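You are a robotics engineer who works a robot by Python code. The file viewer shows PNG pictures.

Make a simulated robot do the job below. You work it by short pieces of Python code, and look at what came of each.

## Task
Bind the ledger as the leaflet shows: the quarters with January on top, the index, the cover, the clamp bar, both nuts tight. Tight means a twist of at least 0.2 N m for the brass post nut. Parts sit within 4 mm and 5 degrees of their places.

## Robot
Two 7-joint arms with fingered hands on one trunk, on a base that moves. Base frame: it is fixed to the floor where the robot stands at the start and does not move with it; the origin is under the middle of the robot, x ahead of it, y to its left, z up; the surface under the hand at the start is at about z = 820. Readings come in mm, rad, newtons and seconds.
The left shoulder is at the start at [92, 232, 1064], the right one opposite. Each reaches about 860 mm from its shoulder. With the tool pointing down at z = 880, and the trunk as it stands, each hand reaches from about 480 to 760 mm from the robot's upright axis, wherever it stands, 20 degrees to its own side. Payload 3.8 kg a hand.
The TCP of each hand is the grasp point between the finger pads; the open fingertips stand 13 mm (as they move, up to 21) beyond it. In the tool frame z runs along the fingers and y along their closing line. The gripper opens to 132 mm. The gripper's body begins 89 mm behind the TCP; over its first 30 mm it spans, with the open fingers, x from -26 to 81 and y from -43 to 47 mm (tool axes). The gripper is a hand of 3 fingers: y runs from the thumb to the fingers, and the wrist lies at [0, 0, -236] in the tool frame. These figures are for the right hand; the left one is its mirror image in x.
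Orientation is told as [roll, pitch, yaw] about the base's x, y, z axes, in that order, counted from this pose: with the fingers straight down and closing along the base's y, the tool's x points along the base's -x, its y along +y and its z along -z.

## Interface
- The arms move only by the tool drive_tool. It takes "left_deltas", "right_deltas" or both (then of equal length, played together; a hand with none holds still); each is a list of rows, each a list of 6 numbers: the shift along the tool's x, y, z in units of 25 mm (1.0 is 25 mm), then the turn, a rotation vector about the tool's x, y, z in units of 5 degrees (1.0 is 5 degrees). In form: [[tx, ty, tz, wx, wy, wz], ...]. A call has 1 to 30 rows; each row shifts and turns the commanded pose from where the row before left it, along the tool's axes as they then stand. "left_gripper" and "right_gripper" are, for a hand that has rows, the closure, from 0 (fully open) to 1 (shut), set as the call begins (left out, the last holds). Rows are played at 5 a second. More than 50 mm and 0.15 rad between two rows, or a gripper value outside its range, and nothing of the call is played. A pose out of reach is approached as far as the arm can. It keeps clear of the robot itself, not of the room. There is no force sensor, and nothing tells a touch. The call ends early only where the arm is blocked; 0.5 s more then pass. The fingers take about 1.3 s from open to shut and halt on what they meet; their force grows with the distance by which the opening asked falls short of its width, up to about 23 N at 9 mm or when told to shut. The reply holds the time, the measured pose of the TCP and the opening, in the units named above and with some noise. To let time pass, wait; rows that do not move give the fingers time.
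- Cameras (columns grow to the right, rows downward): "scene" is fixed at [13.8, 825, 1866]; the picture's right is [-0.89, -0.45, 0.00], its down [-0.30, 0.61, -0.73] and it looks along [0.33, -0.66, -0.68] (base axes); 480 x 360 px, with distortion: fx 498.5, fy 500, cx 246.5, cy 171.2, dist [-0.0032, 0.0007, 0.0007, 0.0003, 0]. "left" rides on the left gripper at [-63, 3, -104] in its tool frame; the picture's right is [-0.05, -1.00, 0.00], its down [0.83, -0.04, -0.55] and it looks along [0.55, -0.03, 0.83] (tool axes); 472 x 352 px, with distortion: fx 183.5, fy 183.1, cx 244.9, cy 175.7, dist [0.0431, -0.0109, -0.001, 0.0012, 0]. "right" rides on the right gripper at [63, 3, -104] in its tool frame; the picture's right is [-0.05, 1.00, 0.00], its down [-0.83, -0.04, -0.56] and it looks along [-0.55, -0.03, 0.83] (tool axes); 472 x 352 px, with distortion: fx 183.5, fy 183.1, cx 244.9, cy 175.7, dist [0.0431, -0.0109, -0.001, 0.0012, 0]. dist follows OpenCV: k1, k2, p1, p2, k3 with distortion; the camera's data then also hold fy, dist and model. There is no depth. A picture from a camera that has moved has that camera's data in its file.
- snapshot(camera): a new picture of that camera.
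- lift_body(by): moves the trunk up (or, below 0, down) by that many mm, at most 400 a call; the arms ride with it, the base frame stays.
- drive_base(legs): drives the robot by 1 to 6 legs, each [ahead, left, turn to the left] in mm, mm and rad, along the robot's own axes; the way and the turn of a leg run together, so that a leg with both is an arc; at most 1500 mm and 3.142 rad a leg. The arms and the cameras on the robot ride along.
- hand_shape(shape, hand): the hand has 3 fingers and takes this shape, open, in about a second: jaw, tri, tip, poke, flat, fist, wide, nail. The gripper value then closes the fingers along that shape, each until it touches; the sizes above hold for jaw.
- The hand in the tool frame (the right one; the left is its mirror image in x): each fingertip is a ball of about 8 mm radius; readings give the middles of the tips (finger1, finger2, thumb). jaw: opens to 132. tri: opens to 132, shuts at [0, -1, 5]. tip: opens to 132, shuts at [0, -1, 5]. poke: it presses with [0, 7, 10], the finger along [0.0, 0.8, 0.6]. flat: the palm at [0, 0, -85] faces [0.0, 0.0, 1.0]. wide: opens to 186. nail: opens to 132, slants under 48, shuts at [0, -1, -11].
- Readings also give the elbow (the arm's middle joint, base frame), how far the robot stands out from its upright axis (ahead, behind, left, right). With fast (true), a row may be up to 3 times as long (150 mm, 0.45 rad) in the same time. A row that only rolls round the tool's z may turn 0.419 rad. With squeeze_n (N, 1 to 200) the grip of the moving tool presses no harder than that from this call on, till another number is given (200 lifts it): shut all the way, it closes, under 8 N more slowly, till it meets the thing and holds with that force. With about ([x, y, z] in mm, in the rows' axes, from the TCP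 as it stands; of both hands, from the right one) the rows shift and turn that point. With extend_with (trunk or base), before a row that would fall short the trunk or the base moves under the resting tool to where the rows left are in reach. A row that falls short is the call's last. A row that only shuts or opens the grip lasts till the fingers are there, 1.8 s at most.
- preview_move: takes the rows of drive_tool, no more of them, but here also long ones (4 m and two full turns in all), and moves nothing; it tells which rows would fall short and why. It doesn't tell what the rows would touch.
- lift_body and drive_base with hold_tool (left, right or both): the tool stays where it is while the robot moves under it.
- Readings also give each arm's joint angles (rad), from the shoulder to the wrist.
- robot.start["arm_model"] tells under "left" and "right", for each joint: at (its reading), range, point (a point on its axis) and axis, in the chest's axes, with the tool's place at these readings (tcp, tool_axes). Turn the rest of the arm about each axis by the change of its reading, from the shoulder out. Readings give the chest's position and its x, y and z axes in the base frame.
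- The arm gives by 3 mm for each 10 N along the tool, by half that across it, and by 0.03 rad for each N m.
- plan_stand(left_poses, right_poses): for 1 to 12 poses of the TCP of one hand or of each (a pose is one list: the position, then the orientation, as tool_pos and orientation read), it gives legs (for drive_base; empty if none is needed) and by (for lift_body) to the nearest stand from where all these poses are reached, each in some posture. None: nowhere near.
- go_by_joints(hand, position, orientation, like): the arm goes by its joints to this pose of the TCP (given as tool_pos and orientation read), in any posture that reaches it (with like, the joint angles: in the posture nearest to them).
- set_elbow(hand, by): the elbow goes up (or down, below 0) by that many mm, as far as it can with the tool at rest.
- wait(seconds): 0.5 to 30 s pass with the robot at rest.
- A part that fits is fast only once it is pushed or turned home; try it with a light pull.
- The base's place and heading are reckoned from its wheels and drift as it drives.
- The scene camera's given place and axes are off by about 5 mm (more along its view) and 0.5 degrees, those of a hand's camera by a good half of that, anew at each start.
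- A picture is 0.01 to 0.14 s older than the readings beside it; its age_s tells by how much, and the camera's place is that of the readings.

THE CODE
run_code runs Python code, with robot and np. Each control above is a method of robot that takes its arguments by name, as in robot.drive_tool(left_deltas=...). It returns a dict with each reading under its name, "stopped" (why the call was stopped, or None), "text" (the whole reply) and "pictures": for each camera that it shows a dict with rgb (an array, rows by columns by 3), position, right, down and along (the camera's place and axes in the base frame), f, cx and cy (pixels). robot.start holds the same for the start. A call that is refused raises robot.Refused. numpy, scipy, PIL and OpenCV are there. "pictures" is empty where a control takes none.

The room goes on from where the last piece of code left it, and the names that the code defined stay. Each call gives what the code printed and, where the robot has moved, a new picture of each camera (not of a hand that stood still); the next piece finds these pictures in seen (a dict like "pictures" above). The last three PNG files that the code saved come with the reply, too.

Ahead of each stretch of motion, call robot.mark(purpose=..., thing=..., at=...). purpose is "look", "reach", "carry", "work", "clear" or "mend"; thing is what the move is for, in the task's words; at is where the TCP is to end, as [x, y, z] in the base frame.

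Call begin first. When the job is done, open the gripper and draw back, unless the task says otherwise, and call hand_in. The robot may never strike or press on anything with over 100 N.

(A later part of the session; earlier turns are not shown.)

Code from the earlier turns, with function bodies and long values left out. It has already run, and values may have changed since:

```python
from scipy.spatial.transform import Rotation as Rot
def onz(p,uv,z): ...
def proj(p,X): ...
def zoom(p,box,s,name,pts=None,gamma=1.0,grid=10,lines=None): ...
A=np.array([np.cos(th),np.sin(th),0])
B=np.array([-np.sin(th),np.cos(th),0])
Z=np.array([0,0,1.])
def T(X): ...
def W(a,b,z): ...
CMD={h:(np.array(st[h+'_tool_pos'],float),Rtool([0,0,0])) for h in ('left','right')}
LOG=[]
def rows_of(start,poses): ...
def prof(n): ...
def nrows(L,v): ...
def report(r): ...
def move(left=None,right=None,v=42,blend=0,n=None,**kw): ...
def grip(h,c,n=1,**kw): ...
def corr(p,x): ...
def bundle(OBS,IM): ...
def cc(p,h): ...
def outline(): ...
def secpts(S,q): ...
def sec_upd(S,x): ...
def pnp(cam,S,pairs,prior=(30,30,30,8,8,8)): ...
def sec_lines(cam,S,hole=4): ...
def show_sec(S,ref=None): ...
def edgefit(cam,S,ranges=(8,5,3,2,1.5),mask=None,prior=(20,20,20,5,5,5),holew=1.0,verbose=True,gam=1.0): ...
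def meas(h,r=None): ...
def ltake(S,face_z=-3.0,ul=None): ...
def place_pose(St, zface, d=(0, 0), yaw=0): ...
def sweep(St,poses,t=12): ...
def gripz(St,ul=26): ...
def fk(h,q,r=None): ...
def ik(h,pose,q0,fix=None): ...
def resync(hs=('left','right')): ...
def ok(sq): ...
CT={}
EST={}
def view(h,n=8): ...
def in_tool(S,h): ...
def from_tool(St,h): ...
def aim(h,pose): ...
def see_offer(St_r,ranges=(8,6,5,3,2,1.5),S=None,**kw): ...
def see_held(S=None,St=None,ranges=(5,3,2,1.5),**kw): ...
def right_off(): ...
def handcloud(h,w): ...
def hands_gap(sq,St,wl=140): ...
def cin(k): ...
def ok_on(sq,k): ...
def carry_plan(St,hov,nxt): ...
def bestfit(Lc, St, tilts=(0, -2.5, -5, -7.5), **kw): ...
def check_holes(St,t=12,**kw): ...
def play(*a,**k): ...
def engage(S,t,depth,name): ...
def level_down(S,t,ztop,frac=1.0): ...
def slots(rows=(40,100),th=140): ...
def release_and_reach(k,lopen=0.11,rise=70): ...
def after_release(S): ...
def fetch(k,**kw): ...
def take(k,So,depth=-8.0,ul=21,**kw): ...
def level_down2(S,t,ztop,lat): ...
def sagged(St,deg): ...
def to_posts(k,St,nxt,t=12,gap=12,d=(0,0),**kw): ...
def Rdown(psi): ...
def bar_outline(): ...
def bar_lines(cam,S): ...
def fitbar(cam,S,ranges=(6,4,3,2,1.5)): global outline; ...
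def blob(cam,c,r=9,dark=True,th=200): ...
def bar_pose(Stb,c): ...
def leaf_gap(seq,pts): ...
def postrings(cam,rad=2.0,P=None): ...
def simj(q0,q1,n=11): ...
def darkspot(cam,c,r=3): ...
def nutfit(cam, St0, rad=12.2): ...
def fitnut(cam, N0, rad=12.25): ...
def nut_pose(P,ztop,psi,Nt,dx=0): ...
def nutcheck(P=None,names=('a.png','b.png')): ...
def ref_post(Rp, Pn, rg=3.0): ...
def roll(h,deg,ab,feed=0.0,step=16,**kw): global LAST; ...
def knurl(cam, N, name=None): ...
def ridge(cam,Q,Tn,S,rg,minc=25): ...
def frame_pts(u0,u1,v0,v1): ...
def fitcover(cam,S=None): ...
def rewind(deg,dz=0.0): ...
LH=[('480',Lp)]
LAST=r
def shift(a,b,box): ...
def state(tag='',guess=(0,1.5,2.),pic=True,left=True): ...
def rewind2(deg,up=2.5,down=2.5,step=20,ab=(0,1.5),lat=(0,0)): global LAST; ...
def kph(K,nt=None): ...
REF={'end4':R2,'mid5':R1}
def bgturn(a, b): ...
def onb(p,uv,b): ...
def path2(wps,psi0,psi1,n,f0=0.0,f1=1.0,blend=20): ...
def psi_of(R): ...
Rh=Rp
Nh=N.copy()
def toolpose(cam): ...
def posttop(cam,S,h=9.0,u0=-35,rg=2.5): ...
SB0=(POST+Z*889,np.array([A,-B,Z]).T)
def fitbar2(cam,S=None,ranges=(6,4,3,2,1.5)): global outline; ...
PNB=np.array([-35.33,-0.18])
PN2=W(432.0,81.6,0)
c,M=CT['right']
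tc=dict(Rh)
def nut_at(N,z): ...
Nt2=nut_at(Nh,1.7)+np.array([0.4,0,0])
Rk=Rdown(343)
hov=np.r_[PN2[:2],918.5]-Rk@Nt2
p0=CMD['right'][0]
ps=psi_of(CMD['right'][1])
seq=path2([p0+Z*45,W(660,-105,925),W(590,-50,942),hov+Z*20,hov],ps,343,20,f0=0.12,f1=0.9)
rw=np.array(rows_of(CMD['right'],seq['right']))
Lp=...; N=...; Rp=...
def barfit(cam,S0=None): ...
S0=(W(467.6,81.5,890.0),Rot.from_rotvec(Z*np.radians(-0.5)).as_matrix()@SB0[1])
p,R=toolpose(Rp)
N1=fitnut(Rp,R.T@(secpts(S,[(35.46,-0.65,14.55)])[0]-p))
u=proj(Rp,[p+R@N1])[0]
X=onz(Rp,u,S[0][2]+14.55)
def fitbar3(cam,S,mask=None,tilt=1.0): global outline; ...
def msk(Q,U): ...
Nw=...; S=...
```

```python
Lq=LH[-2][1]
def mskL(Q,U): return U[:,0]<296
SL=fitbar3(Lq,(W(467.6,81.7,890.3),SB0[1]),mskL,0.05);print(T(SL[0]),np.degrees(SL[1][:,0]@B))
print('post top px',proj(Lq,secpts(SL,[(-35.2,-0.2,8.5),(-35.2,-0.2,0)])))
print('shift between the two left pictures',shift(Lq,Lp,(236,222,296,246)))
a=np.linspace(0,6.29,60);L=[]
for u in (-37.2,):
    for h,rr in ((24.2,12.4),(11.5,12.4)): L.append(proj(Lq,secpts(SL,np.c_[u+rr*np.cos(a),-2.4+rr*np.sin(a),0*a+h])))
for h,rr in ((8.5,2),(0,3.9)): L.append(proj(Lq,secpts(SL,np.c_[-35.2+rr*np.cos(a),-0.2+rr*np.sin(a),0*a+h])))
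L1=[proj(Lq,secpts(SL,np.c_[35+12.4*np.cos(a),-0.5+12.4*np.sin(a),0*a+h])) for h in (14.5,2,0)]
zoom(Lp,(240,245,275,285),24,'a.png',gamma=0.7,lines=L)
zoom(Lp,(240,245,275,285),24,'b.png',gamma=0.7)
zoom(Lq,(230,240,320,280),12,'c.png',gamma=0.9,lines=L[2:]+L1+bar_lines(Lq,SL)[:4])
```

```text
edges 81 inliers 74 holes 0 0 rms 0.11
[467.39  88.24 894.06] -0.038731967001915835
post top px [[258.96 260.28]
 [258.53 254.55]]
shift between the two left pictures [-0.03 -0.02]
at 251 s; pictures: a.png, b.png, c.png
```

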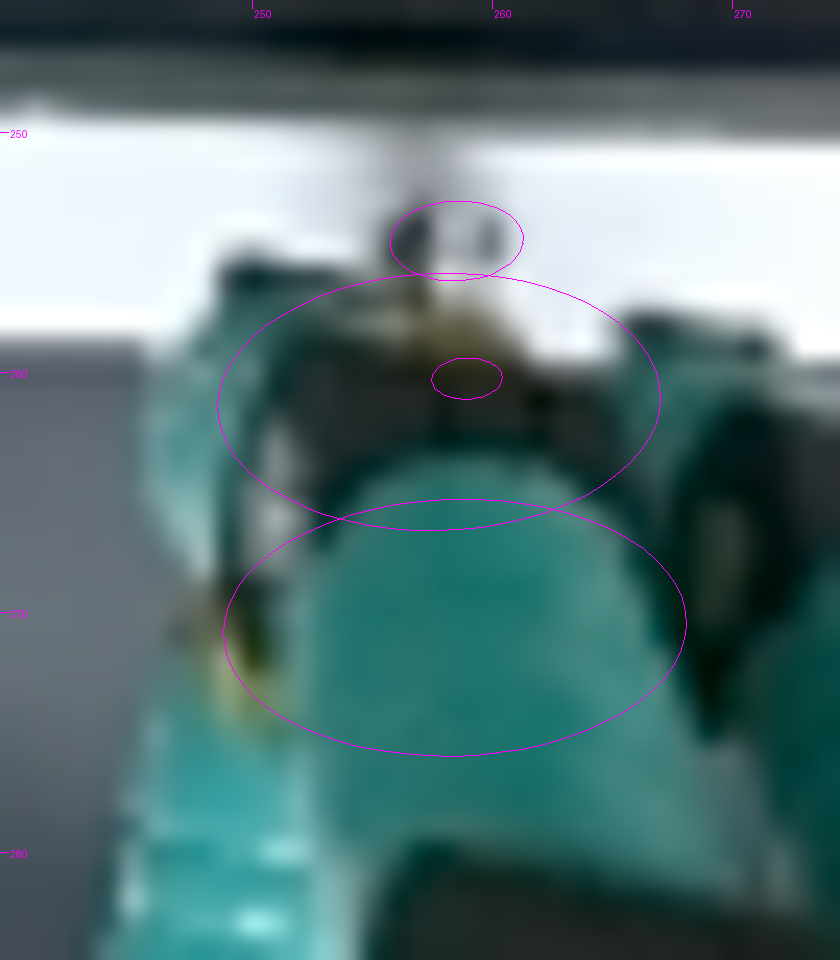

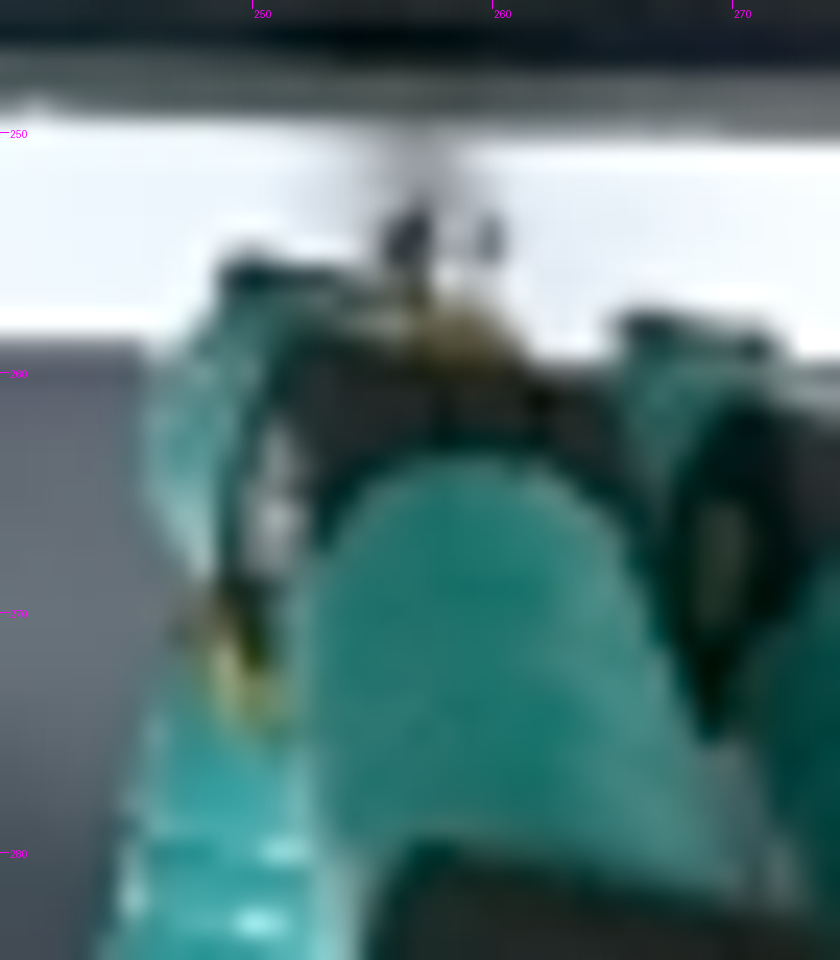

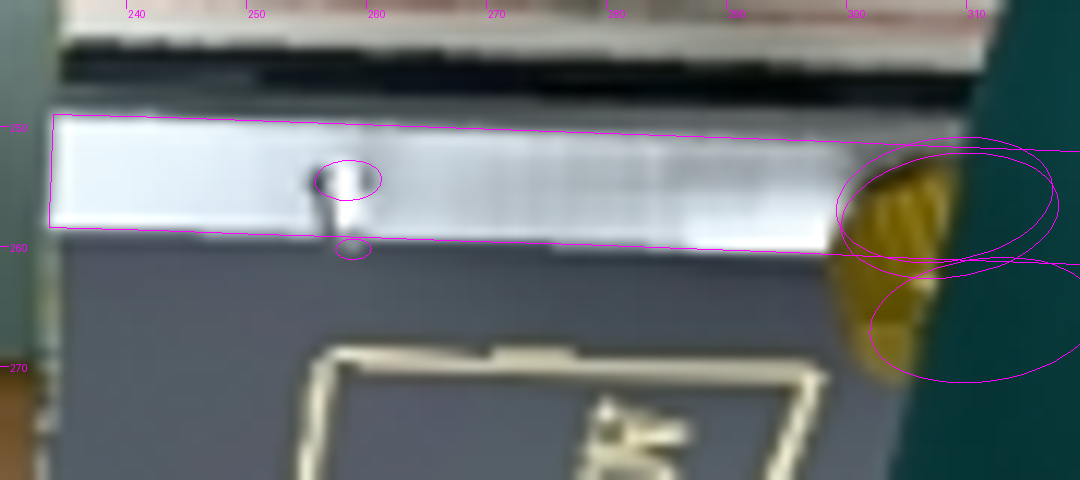

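```python
def where2(tag=''):
    Rp=view('right',16);p,R=toolpose(Rp);N=fitnut(Rp,Nh);Nz=nut_at(N,2.3)
    S=fitbar3(Rp,SLAST[0],msk,0.15);SLAST[0]=S;rel=fitcover(Rp);v=R@Nz
    print(tag,'nut in bar',(p+v-S[0])@S[1],'want',PNB,'| on cover',np.round([rel[0]+v@B,rel[1]+v@A,rel[2]+v[2]],2),'want (94.2,-35.3) | tcp',T(p),'cmd',T(CMD['right'][0]),'bore px',proj(Rp,[p+R@N])[0])
    zoom(Rp,(195,85,305,250),6,'a.png',lines=nutfit(Rp,N)[:2]+bar_lines(Rp,S),gamma=0.8);return Rp,N
SLAST=[(W(468.1,81.7,890.8),Rot.from_rotvec(B*np.radians(0.7)+Z*np.radians(-0.6)).as_matrix()@SB0[1])]
where2('before')
p,R=CMD['right'];tgt=(p+2.1*A-2.35*B+0.5*Z,R)
robot.mark(purpose="carry",thing="second brass nut onto the near post",at=[round(float(x),1) for x in tgt[0]])
r=move(right=[tgt],v=2.5)
Rp,N=where2('after')
```

```text
nut in tool [-3.25  3.71  2.98] pts 87 69
edges 40 inliers 40 holes 0 0 rms 0.12
pts 99 tcp on cover (u,v,height) [ 93.83 -41.49  32.75] sd [0.06 0.1  0.11]
before nut in bar [-36.47  -2.34  23.13] want [-35.33  -0.18] | on cover [ 96.53 -37.69  30.43] want (94.2,-35.3) | tcp [428.16  81.86 917.22] cmd [428.84  78.52 920.2 ] bore px [249.93 166.75]
t 251.5 stopped None
left T [399.35 257.25 938.6 ] err [-0.65  2.25  3.6 ] roterr deg [-0.06 -0.4   0.08] open 37.3 q [ 1.52  1.05 -0.99  1.96 -1.59  1.71  1.  ] elb [ 215.  491. 1136.]
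right T [431.72  79.18 917.7 ] err [ 0.78  3.01 -3.  ] roterr deg [ 0.12  0.2  -0.35] open 17.3 q [ 1.75  0.7  -1.24  1.79 -1.58  1.58 -2.73] elb [ 435. -221. 1148.]
nut in tool [-2.94  3.72  2.46] pts 87 71
edges 42 inliers 40 holes 0 0 rms 0.08
pts 117 tcp on cover (u,v,height) [ 91.68 -37.85  33.9 ] sd [0.05 0.1  0.1 ]
after nut in bar [-32.99  -0.4   25.04] want [-35.33  -0.18] | on cover [ 94.39 -34.03  31.6 ] want (94.2,-35.3) | tcp [431.52  78.88 917.56] cmd [430.94  76.17 920.7 ] bore px [249.96 166.75]
at 251 s; pictures: scene, right, a.png
```

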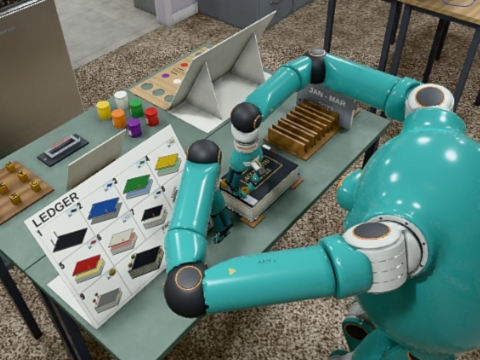

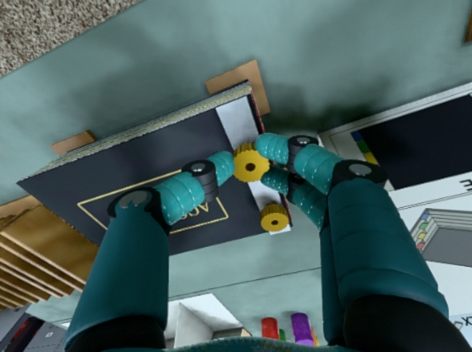

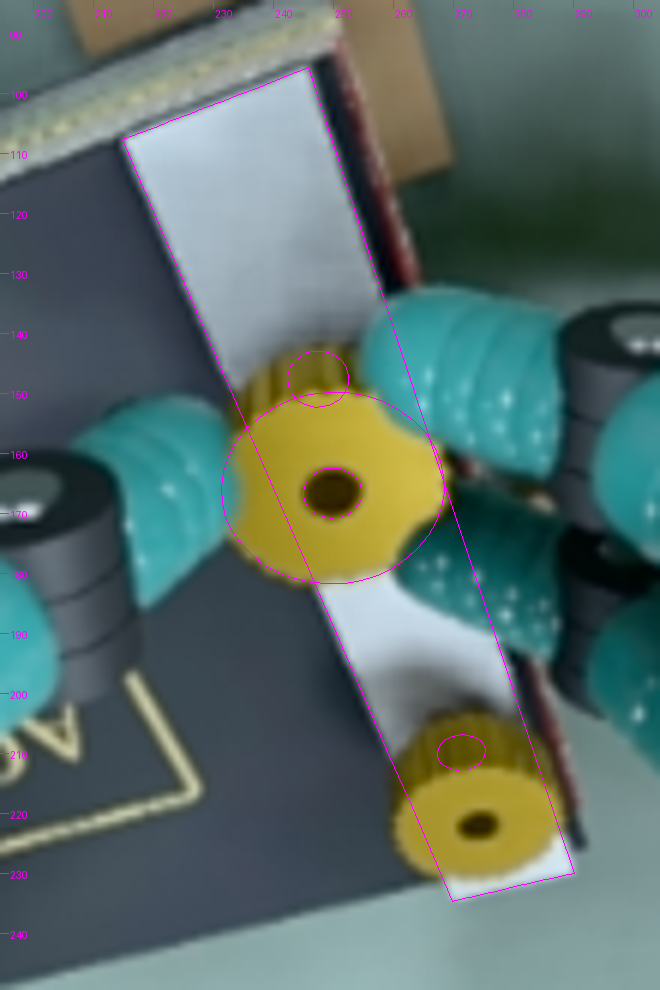

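```python
p,R=CMD['right'];p1=p-1.4*A-0.2*B-0.5*Z;tgt=(p1-3.2*Z,R)
robot.mark(purpose="carry",thing="second brass nut onto the near post",at=[round(float(x),1) for x in tgt[0]])
r=play({'right':[(p1,R),(p1-0.8*Z,R),(p1-2.2*Z,R),tgt]})
Rp,N=where2('lowered');print(LAST['right_fingertips'])
```

```text
t 252.6 stopped None
left T [399.37 257.15 938.6 ] err [-0.63  2.15  3.6 ] roterr deg [-0.06 -0.4   0.08] open 37.3 q [ 1.52  1.05 -0.99  1.96 -1.59  1.71  1.  ] elb [ 215.  491. 1136.]
right T [431.63  78.24 915.1 ] err [ 2.09  2.27 -1.9 ] roterr deg [-0.24  0.01 -0.29] open 17.3 q [ 1.74  0.7  -1.25  1.79 -1.59  1.58 -2.73] elb [ 436. -224. 1148.]
nut in tool [-3.14  3.69  2.87] pts 86 69
edges 39 inliers 39 holes 0 0 rms 0.09
pts 116 tcp on cover (u,v,height) [ 91.07 -38.71  30.59] sd [0.05 0.1  0.1 ]
lowered nut in bar [-33.72   0.39  21.12] want [-35.33  -0.18] | on cover [ 93.74 -34.94  28.27] want (94.2,-35.3) | tcp [430.94  78.35 914.69] cmd [429.54  75.97 917.  ] bore px [249.9 166.7]
[[11.5, 15.3, 3.9], [-13.4, 16.7, 4.9], [0.1, -13.6, 3.2]]
at 253 s; pictures: scene, right, a.png
```

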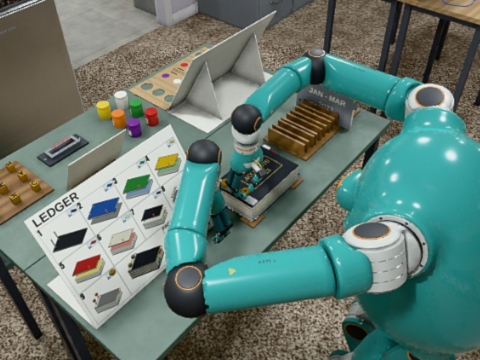

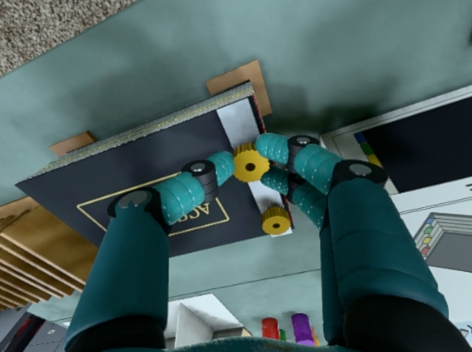

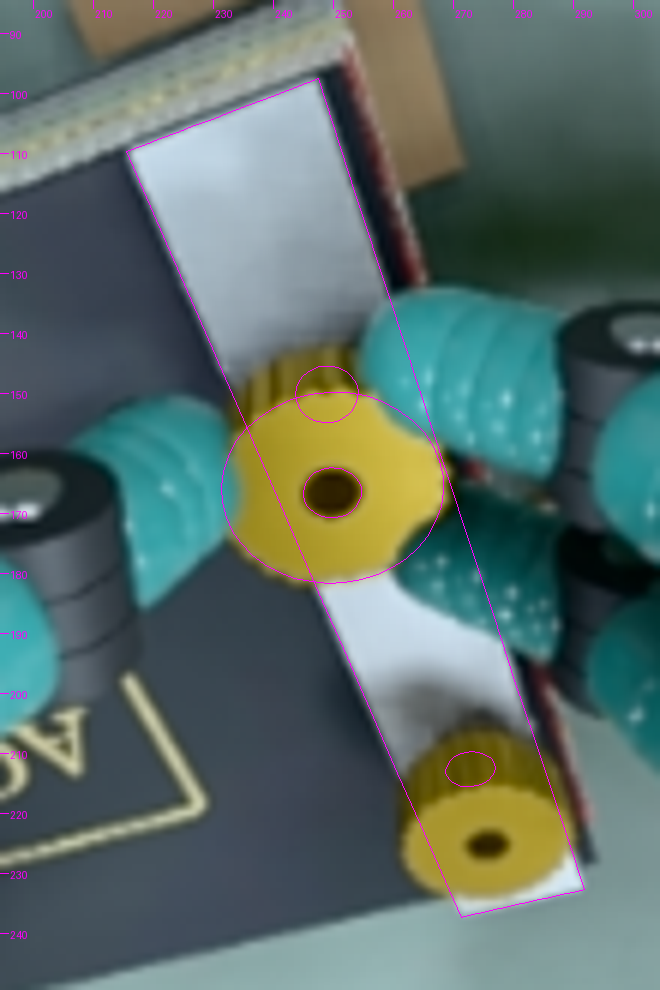

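```python
p,R=CMD['right'];tgt=(p-0.3*A+0.4*B-4.5*Z,R)
robot.mark(purpose="carry",thing="second brass nut onto the near post",at=[round(float(x),1) for x in tgt[0]])
r=move(right=[tgt],v=1.8)
Rp,N=where2('seated');print(LAST['right_fingertips'])
```

```text
t 253.9 stopped None
left T [399.49 257.07 938.6 ] err [-0.51  2.07  3.6 ] roterr deg [-0.06 -0.4   0.08] open 37.3 q [ 1.52  1.05 -0.98  1.96 -1.59  1.71  1.  ] elb [ 215.  491. 1136.]
right T [429.69  78.61 910.7 ] err [ 0.46  2.24 -1.8 ] roterr deg [-0.18 -0.   -0.29] open 17.0 q [ 1.74  0.7  -1.25  1.79 -1.59  1.58 -2.72] elb [ 435. -219. 1147.]
nut in tool [-3.46  3.23  3.5 ] pts 89 74
edges 40 inliers 40 holes 0 0 rms 0.14
pts 99 tcp on cover (u,v,height) [ 91.69 -39.01  26.37] sd [0.07 0.1  0.1 ]
seated nut in bar [-34.14   0.24  16.92] want [-35.33  -0.18] | on cover [ 93.96 -35.43  24.06] want (94.2,-35.3) | tcp [429.9   79.01 910.51] cmd [429.24  76.37 912.5 ] bore px [249.2  166.66]
[[11.5, 15.3, 3.9], [-13.4, 16.7, 4.9], [0.3, -15.2, 2.5]]
at 254 s; pictures: scene, right, a.png
```

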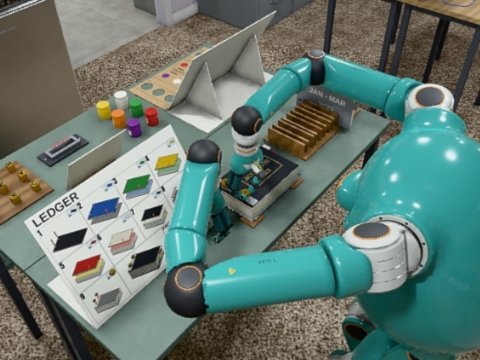

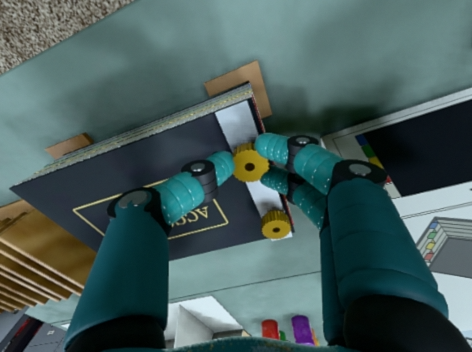

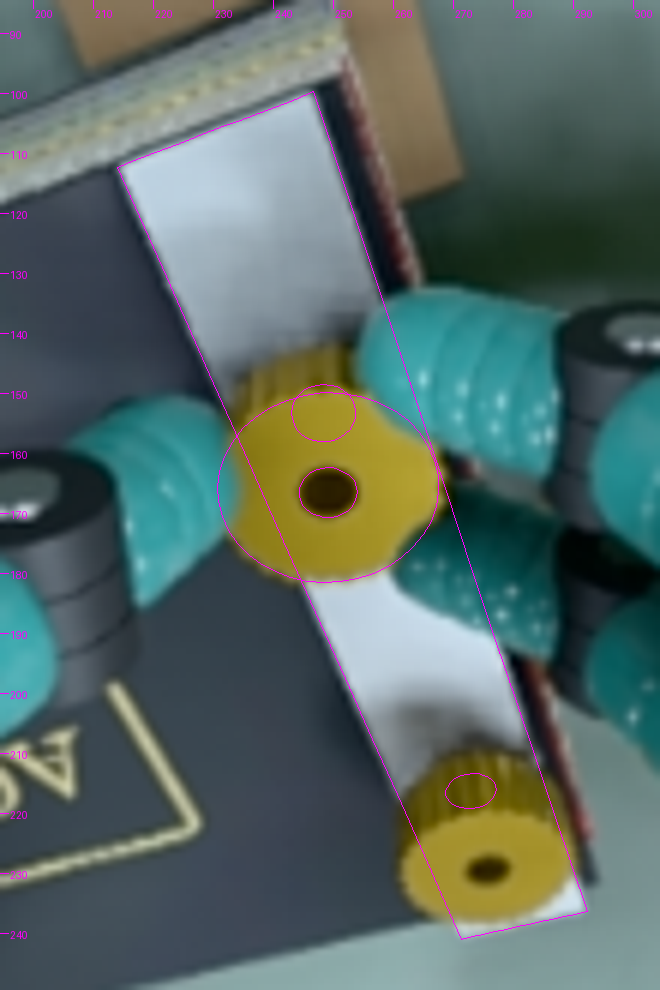

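```python
robot.mark(purpose="work",thing="second brass nut: screw it down on the near post",at=[round(float(x),1) for x in CMD['right'][0]-Z*1.7])
r=roll('right',316,(-1.4,3.5),feed=1.7,step=14)
def state2(tag='',guess=(-2,2.5,2.5),pic=True,left=False):
    Rp=view('right');N=fitnut(Rp,np.array(guess));p,R=toolpose(Rp);rel=fitcover(Rp);v=R@N
    e=np.degrees(Rot.from_matrix(CMD['right'][1].T@meas('right')[1]).as_rotvec())
    print(tag,'tcp',T(p),'cmd',T(CMD['right'][0]),'nut on cover',None if rel is None else np.round([rel[0]+v@B,rel[1]+v@A,rel[2]+v[2]],2),'rot err',e,'bore px',proj(Rp,[p+v])[0],LAST['right_fingertips'])
    if pic: zoom(Rp,(190,100,310,215),7,'a.png',lines=nutfit(Rp,N)[:2],gamma=0.8)
    if left:
        Lp=view('left',16);LH.append((tag,Lp));zoom(Lp,(225,235,325,290),11,'b.png',gamma=0.8)
    REF[tag]=Rp;return Rp,N
Rp,N=state2('n2 316',left=True)
```

```text
t 259.4 stopped None
left T [399.37 257.15 938.5 ] err [-0.63  2.15  3.5 ] roterr deg [-0.06 -0.4   0.08] open 37.3 q [ 1.51  1.05 -0.99  1.96 -1.59  1.71  1.  ] elb [ 214.  490. 1133.]
right T [431.94  79.54 908.6 ] err [ 0.01  3.99 -2.2 ] roterr deg [ 0.13  0.13 -0.12] open 16.2 q [ 1.68  0.68 -1.19  1.78 -1.63  1.63  2.77] elb [ 435. -222. 1131.]
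nut in tool [-3.09  2.75  2.7 ] pts 87 75
pts 113 tcp on cover (u,v,height) [ 90.74 -37.02  25.63] sd [0.06 0.05 0.11]
n2 316 tcp [432.59  79.03 908.89] cmd [431.94  75.55 910.8 ] nut on cover [ 94.59 -35.52  22.94] rot err [-0.17  0.06  0.12] bore px [248.47 166.83] [[11.1, 14.7, 3.9], [-12.0, 16.6, 4.0], [-0.2, -15.3, 4.5]]
at 259 s; pictures: scene, right, a.png, b.png
```

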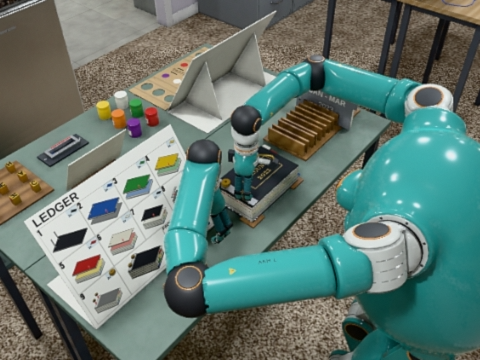

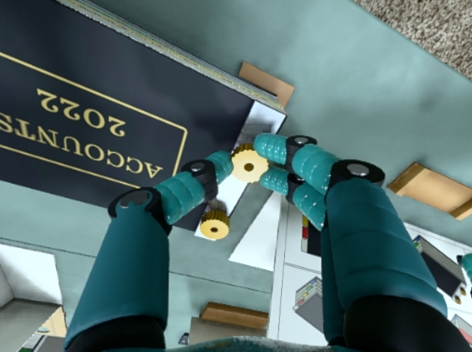

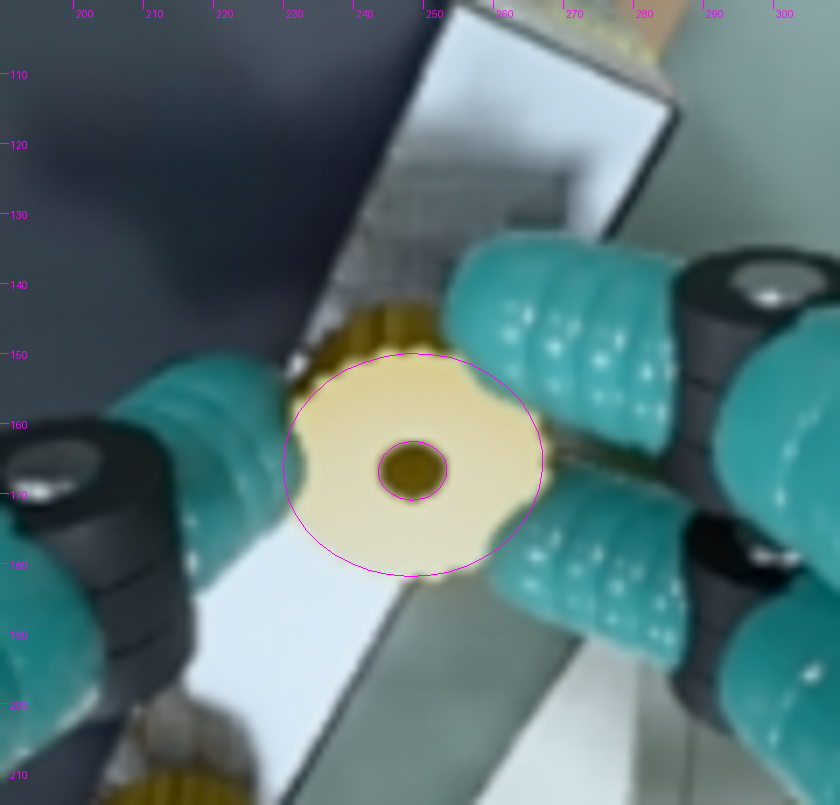

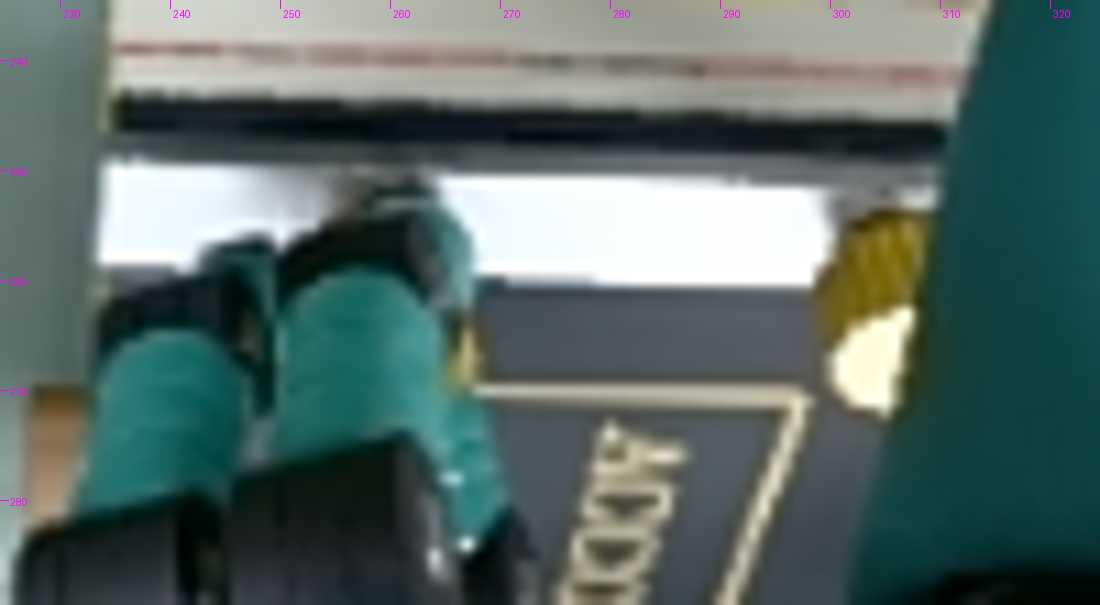

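```python
def rewind3(deg,up=3.0,down=3.0,step=20,ab=(0,1.5),lat=(0,0),op=0.73):
    # open, lift (and shift by lat in the tool frame), wind back about the nut's axis, come down
    global LAST
    grip('right',op,quiet=True)
    n=nrows(deg,step);fr=np.r_[0,np.diff(np.r_[0,prof(n)])];ab=np.array([ab[0],ab[1],0.])
    dz=np.zeros(n+1);dz[0]=-up;dz[-1]+=down*0.65;dz[-2]+=down*0.35
    rows=[[0,0,float(z/25),0,0,float(-deg*f/5)] for f,z in zip(fr,dz)];rows[0][0]=lat[0]/25;rows[0][1]=lat[1]/25
    r=robot.drive_tool(right_deltas=rows,about=ab.tolist())
    p,R=CMD['right'];p=p+R@np.array([lat[0],lat[1],0]);R2=R@Rot.from_rotvec([0,0,-np.radians(deg)]).as_matrix();CMD['right']=(p+R@ab-R2@ab+R[:,2]*(down-up),R2)
    LAST=r;LOG.append(r);EST['right']=meas('right')
    if r['stopped'] or 'out of reach' in r['text'] or 'short' in r['text']:
        print(r['text']);resync(['right']);raise RuntimeError('ended early')
    report(r);return r
robot.mark(purpose="work",thing="second brass nut: screw it down on the near post",at=[round(float(x),1) for x in CMD['right'][0]])
r=rewind3(318,3.5,3.5,lat=(-2.0,1.4))
Rp,N=state2('n2 316 open',guess=(-1,1.3,2.8),left=True)
```

```text
t 264.8 stopped None
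left T [399.35 257.25 938.6 ] err [-0.65  2.25  3.6 ] roterr deg [-0.06 -0.4   0.08] open 37.3 q [ 1.52  1.05 -0.98  1.96 -1.59  1.71  1.  ] elb [ 216.  492. 1134.]
right T [432.3  78.9 910.1] err [ 0.28  1.31 -0.7 ] roterr deg [-0.14  0.16 -0.23] open 35.8 q [ 1.74  0.69 -1.25  1.78 -1.59  1.58 -2.77] elb [ 434. -218. 1148.]
nut in tool [-1.48  2.03  2.45] pts 95 90
pts 114 tcp on cover (u,v,height) [ 92.45 -37.84  25.98] sd [0.06 0.09 0.1 ]
n2 316 open tcp [432.38  79.89 910.23] cmd [432.02  77.6  910.8 ] nut on cover [ 94.02 -35.89  23.52] rot err [0.17 0.11 0.23] bore px [247.29 164.97] [[11.9, 26.1, 5.0], [-11.6, 26.5, 4.9], [0.0, -27.1, 3.8]]
at 265 s; pictures: scene, right, a.png, b.png
```

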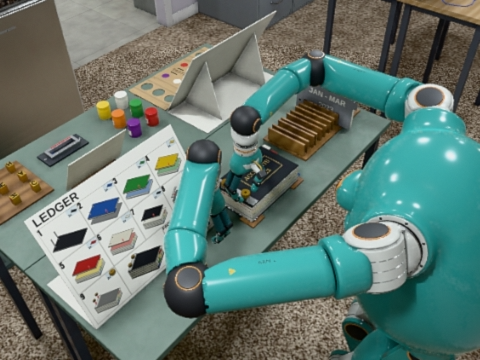

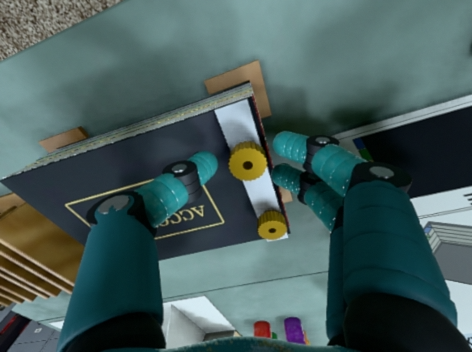

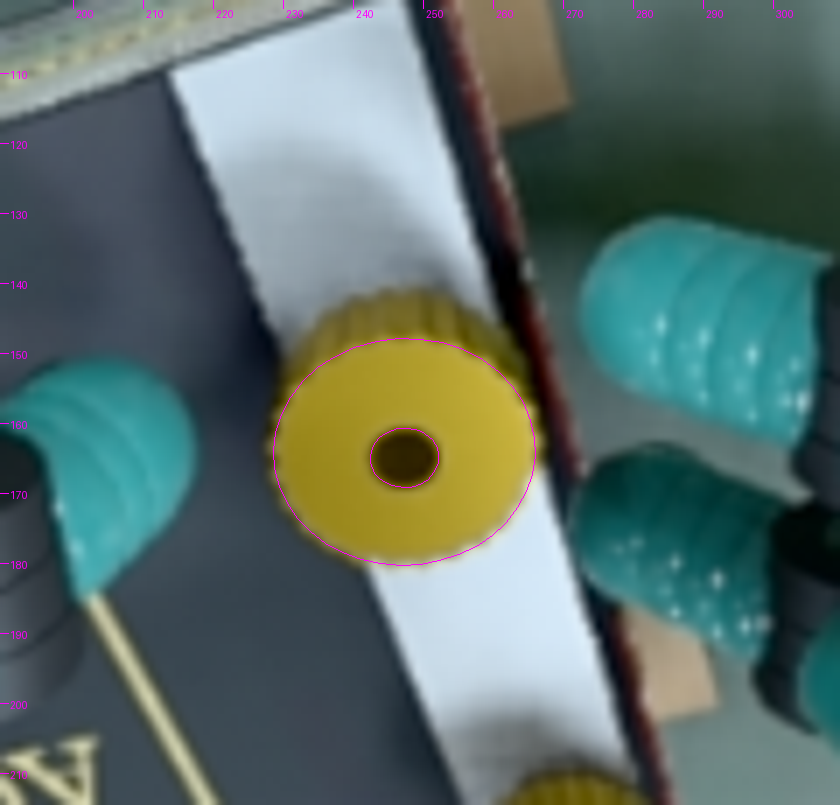

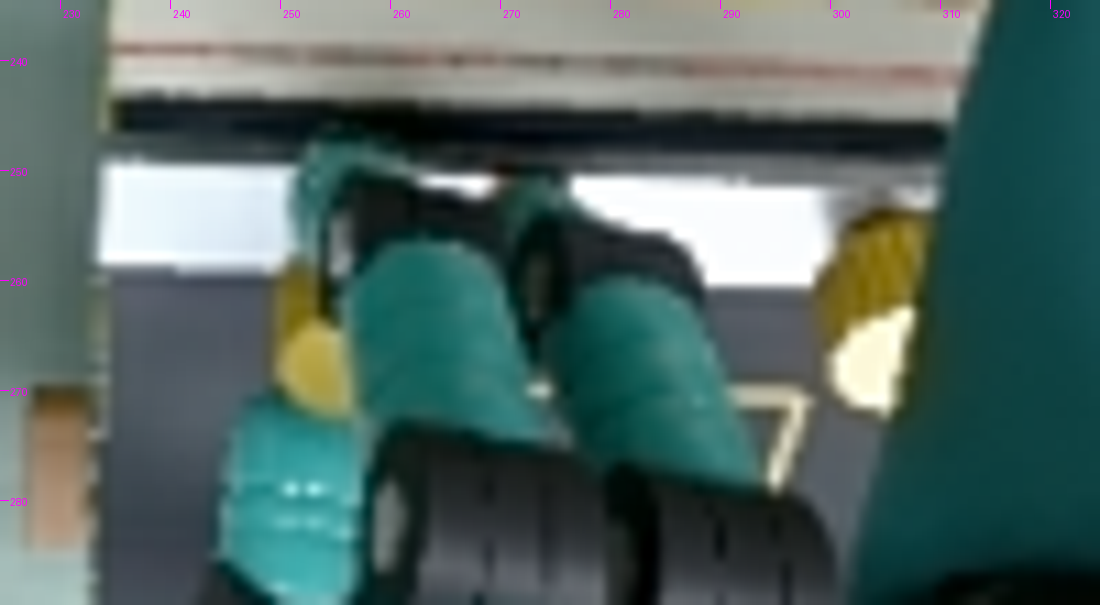

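```python
robot.mark(purpose="work",thing="second brass nut: screw it down on the near post",at=[round(float(x),1) for x in CMD['right'][0]-Z*1.1])
r=grip('right',1.0,quiet=True)
r=roll('right',320,(-0.1,2.0),feed=1.1,step=16)
Rp,N=state2('n2 636',guess=(-1,1.8,2.3))
f=np.array(LAST['right_fingertips'])
if abs(N[0]+1.3)<1.5 and abs(f[0,1]-f[1,1])<3.5:
    r=rewind3(320,3.5,3.5,ab=(-0.1,2.0))
    Rp,N=state2('n2 636 open',guess=(-1,1.8,2.5),left=True)
```

```text
t 270.9 stopped None
left T [399.3  257.03 938.7 ] err [-0.7   2.03  3.7 ] roterr deg [-0.06 -0.4   0.08] open 37.3 q [ 1.52  1.05 -0.98  1.96 -1.59  1.71  1.  ] elb [ 216.  492. 1134.]
right T [434.19  80.05 908.1 ] err [ 0.8   2.41 -1.6 ] roterr deg [-0.28 -0.07 -0.47] open 15.5 q [ 1.68  0.67 -1.17  1.77 -1.64  1.65  2.81] elb [ 433. -218. 1125.]
nut in tool [-0.94  2.45  1.75] pts 92 80
pts 111 tcp on cover (u,v,height) [ 91.85 -35.54  24.21] sd [0.06 0.05 0.11]
n2 636 tcp [434.36  80.56 908.3 ] cmd [433.39  77.65 909.7 ] nut on cover [ 94.45 -35.7   22.44] rot err [0.29 0.06 0.47] bore px [247.9  164.76] [[11.9, 15.6, 4.9], [-12.2, 14.9, 4.8], [0.8, -14.3, 4.4]]
t 276.2 stopped None
left T [399.37 257.15 938.5 ] err [-0.63  2.15  3.5 ] roterr deg [-0.06 -0.4   0.08] open 37.3 q [ 1.51  1.04 -0.99  1.96 -1.59  1.71  1.  ] elb [ 216.  490. 1133.]
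right T [431.82  79.61 907.3 ] err [-0.19  2.02 -2.4 ] roterr deg [-0.11 -0.21  0.11] open 34.7 q [ 1.73  0.69 -1.25  1.78 -1.61  1.57 -2.77] elb [ 435. -215. 1145.]
nut in tool [-1.34  1.55  0.89] pts 95 87
pts 115 tcp on cover (u,v,height) [ 92.82 -37.43  23.32] sd [0.06 0.09 0.1 ]
n2 636 open tcp [432.25  79.75 907.68] cmd [432.02  77.6  909.7 ] nut on cover [ 93.97 -35.73  22.43] rot err [ 0.06 -0.23 -0.11] bore px [246.56 166.03] [[12.2, 26.1, 4.0], [-12.3, 26.9, 6.6], [0.4, -26.9, 3.9]]
at 276 s; pictures: scene, a.png, b.png
```

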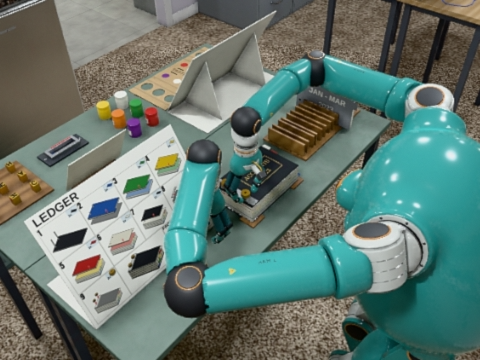

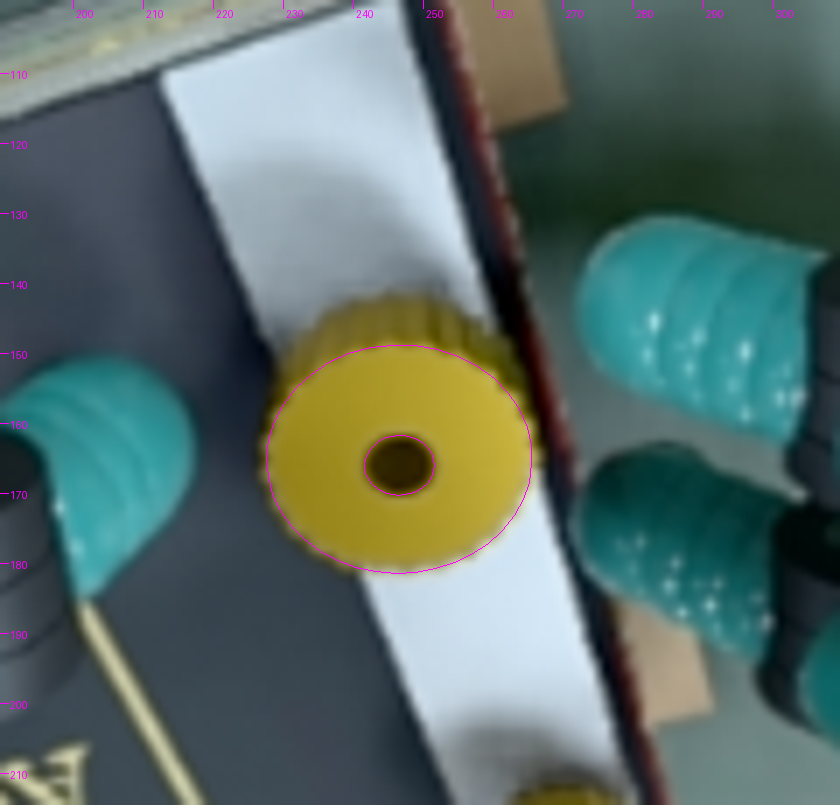

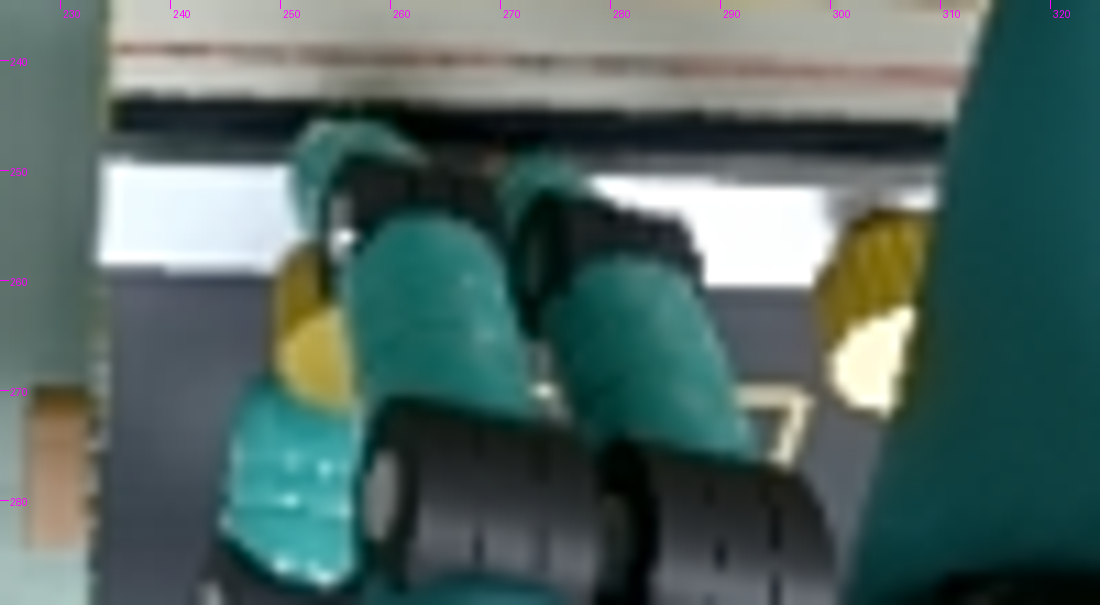

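```python
robot.mark(purpose="work",thing="second brass nut: screw it down on the near post",at=[round(float(x),1) for x in CMD['right'][0]-Z*0.4])
r=grip('right',1.0,quiet=True)
r=roll('right',320,(-0.1,1.8),feed=0.4,step=16)
Rp,N=state2('n2 956',guess=(-1,1.8,1.3))
f=np.array(LAST['right_fingertips'])
if abs(N[0]+1.3)<1.5 and abs(f[0,1]-f[1,1])<3.5:
    r=rewind3(320,4.5,4.0,ab=(-0.1,1.8))
    Rp,N=state2('n2 956 open',guess=(-1,1.8,2.5),left=True)
```

```text
t 282.4 stopped None
left T [399.34 256.84 938.7 ] err [-0.66  1.84  3.7 ] roterr deg [-0.06 -0.4   0.08] open 37.3 q [ 1.52  1.05 -0.98  1.96 -1.59  1.71  1.  ] elb [ 217.  491. 1132.]
right T [433.91  78.55 905.8 ] err [ 0.67  0.92 -3.5 ] roterr deg [ 0.15 -0.06 -0.24] open 15.5 q [ 1.65  0.67 -1.15  1.78 -1.67  1.66  2.81] elb [ 436. -217. 1118.]
nut in tool [-2.17  2.21  1.07] pts 94 82
pts 106 tcp on cover (u,v,height) [ 91.66 -36.6   22.4 ] sd [0.07 0.05 0.11]
n2 956 tcp [433.73  79.3  905.92] cmd [433.25  77.64 909.3 ] nut on cover [ 94.58 -35.56  21.35] rot err [-0.11 -0.11  0.24] bore px [247.64 166.94] [[11.6, 15.3, 4.2], [-12.4, 14.3, 4.9], [0.0, -16.2, 3.9]]
t 287.7 stopped None
left T [399.35 257.25 938.6 ] err [-0.65  2.25  3.6 ] roterr deg [-0.06 -0.4   0.08] open 37.3 q [ 1.52  1.05 -0.98  1.96 -1.59  1.71  1.  ] elb [ 217.  491. 1132.]
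right T [431.7   79.28 909.4 ] err [-0.32  1.68 -0.4 ] roterr deg [ 0.29 -0.02 -0.06] open 34.7 q [ 1.71  0.69 -1.23  1.78 -1.61  1.59 -2.77] elb [ 432. -223. 1139.]
nut in tool [-1.13  1.56  2.77] pts 95 86
pts 116 tcp on cover (u,v,height) [ 92.81 -37.36  24.46] sd [0.06 0.09 0.1 ]
n2 956 open tcp [431.99  79.85 908.98] cmd [432.02  77.6  909.8 ] nut on cover [ 94.04 -35.87  21.7 ] rot err [-0.29  0.06  0.06] bore px [246.53 164.29] [[11.8, 25.7, 4.6], [-11.8, 26.8, 6.2], [0.1, -27.0, 5.0]]
at 288 s; pictures: scene, a.png, b.png
```

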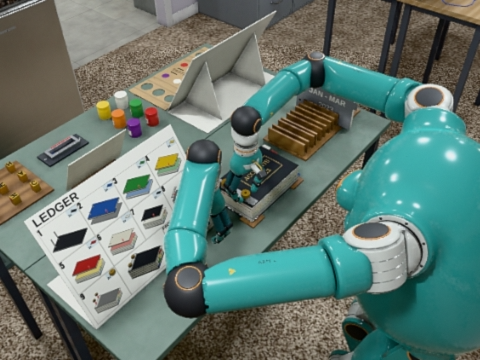

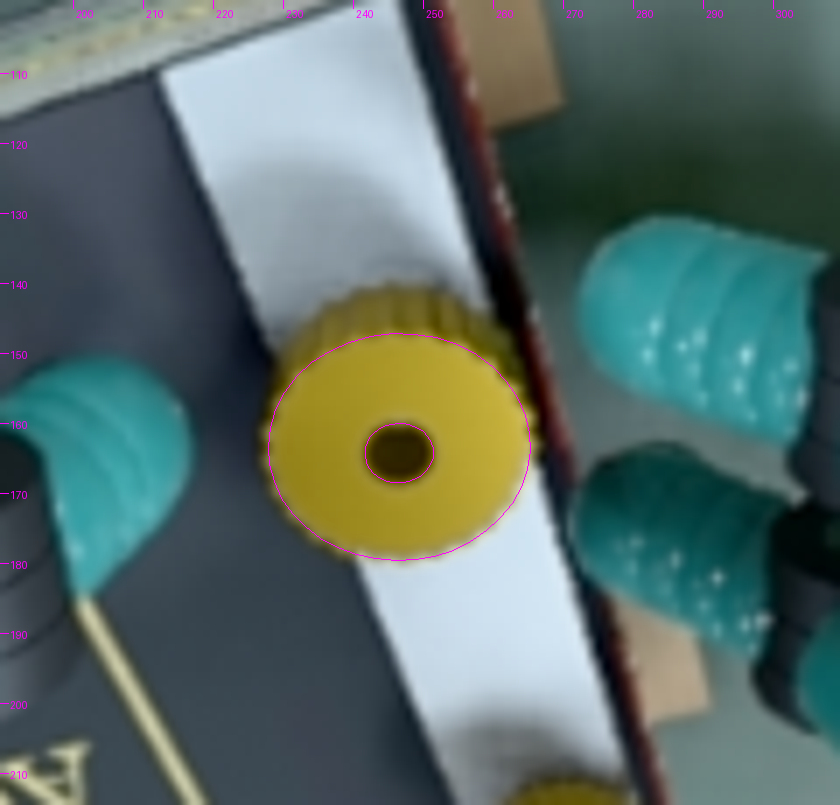

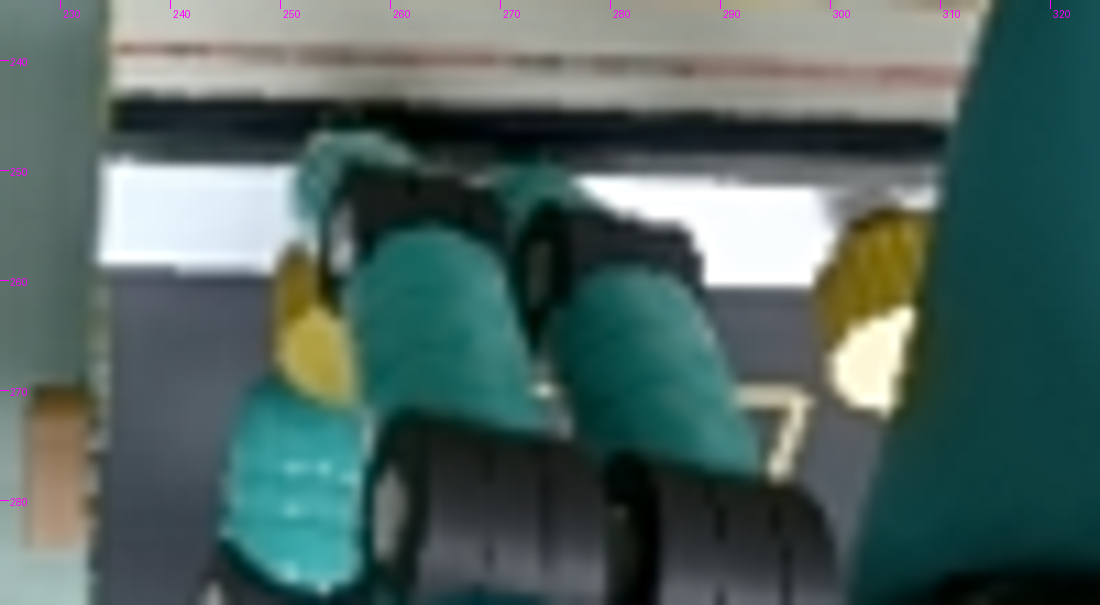

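```python
def free(N):
    f=np.array(LAST['right_fingertips']);return abs(N[0]+1.3)<1.8 and abs(f[0,1]-f[1,1])<3.8
robot.mark(purpose="work",thing="second brass nut: screw it down on the near post",at=[round(float(x),1) for x in CMD['right'][0]-Z*1.0])
r=grip('right',1.0,quiet=True)
r=roll('right',200,(-0.1,1.8),feed=0.6,step=16)
Rp,N=state2('n2 1156',guess=(-1,1.8,2.3))
if free(N):
    r=roll('right',120,(-0.1,1.8),feed=0.4,step=14)
    Rp,N=state2('n2 1276',guess=(-1,1.8,2.3))
    bgturn(REF['n2 956'],Rp)
```

```text
t 292.6 stopped None
left T [399.06 257.18 938.7 ] err [-0.94  2.18  3.7 ] roterr deg [-0.06 -0.4   0.08] open 37.3 q [ 1.52  1.05 -0.98  1.96 -1.59  1.71  1.  ] elb [ 217.  491. 1132.]
right T [434.55  83.83 907.3 ] err [ 0.86  3.1  -1.9 ] roterr deg [ 0.15  0.31 -0.15] open 14.9 q [ 1.68  0.67 -1.18  1.76 -1.64  1.63  0.71] elb [ 432. -217. 1126.]
nut in tool [-1.26  2.01  2.33] pts 91 86
pts 63 tcp on cover (u,v,height) [ 95.39 -34.82  21.98] sd [1.79 0.02 4.67]
n2 1156 tcp [433.81  83.9  907.04] cmd [433.69  80.73 909.2 ] nut on cover [ 94.47 -37.02  19.66] rot err [-0.06 -0.34  0.15] bore px [247.24 164.77] [[12.1, 14.8, 5.7], [-12.0, 14.8, 4.9], [0.0, -16.0, 4.8]]
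t 295.2 stopped None
left T [399.42 256.95 938.6 ] err [-0.58  1.95  3.6 ] roterr deg [-0.06 -0.4   0.08] open 37.3 q [ 1.52  1.05 -0.98  1.96 -1.59  1.71  1.  ] elb [ 217.  491. 1132.]
right T [433.8   79.96 906.5 ] err [ 0.55  2.33 -2.3 ] roterr deg [-0.1   0.08 -0.47] open 14.7 q [ 1.65  0.66 -1.14  1.77 -1.67  1.67  2.81] elb [ 434. -218. 1114.]
nut in tool [-0.24  2.03  1.64] pts 89 82
pts 109 tcp on cover (u,v,height) [ 92.29 -35.64  23.26] sd [0.06 0.05 0.11]
n2 1276 tcp [433.39  80.42 907.02] cmd [433.25  77.64 908.8 ] nut on cover [ 94.23 -36.27  21.61] rot err [0.06 0.11 0.47] bore px [247.22 163.93] [[12.1, 14.8, 5.7], [-12.0, 14.8, 4.9], [0.0, -16.0, 4.8]]
room   64 turn xyz [ 0.17 -0.15  0.23] shift [ 0.5  -0.04  0.14]
ledger 148 turn xyz [0.01 0.1  0.13] shift [-0.8   0.2  -1.26]
at 295 s; pictures: scene, right, a.png
```

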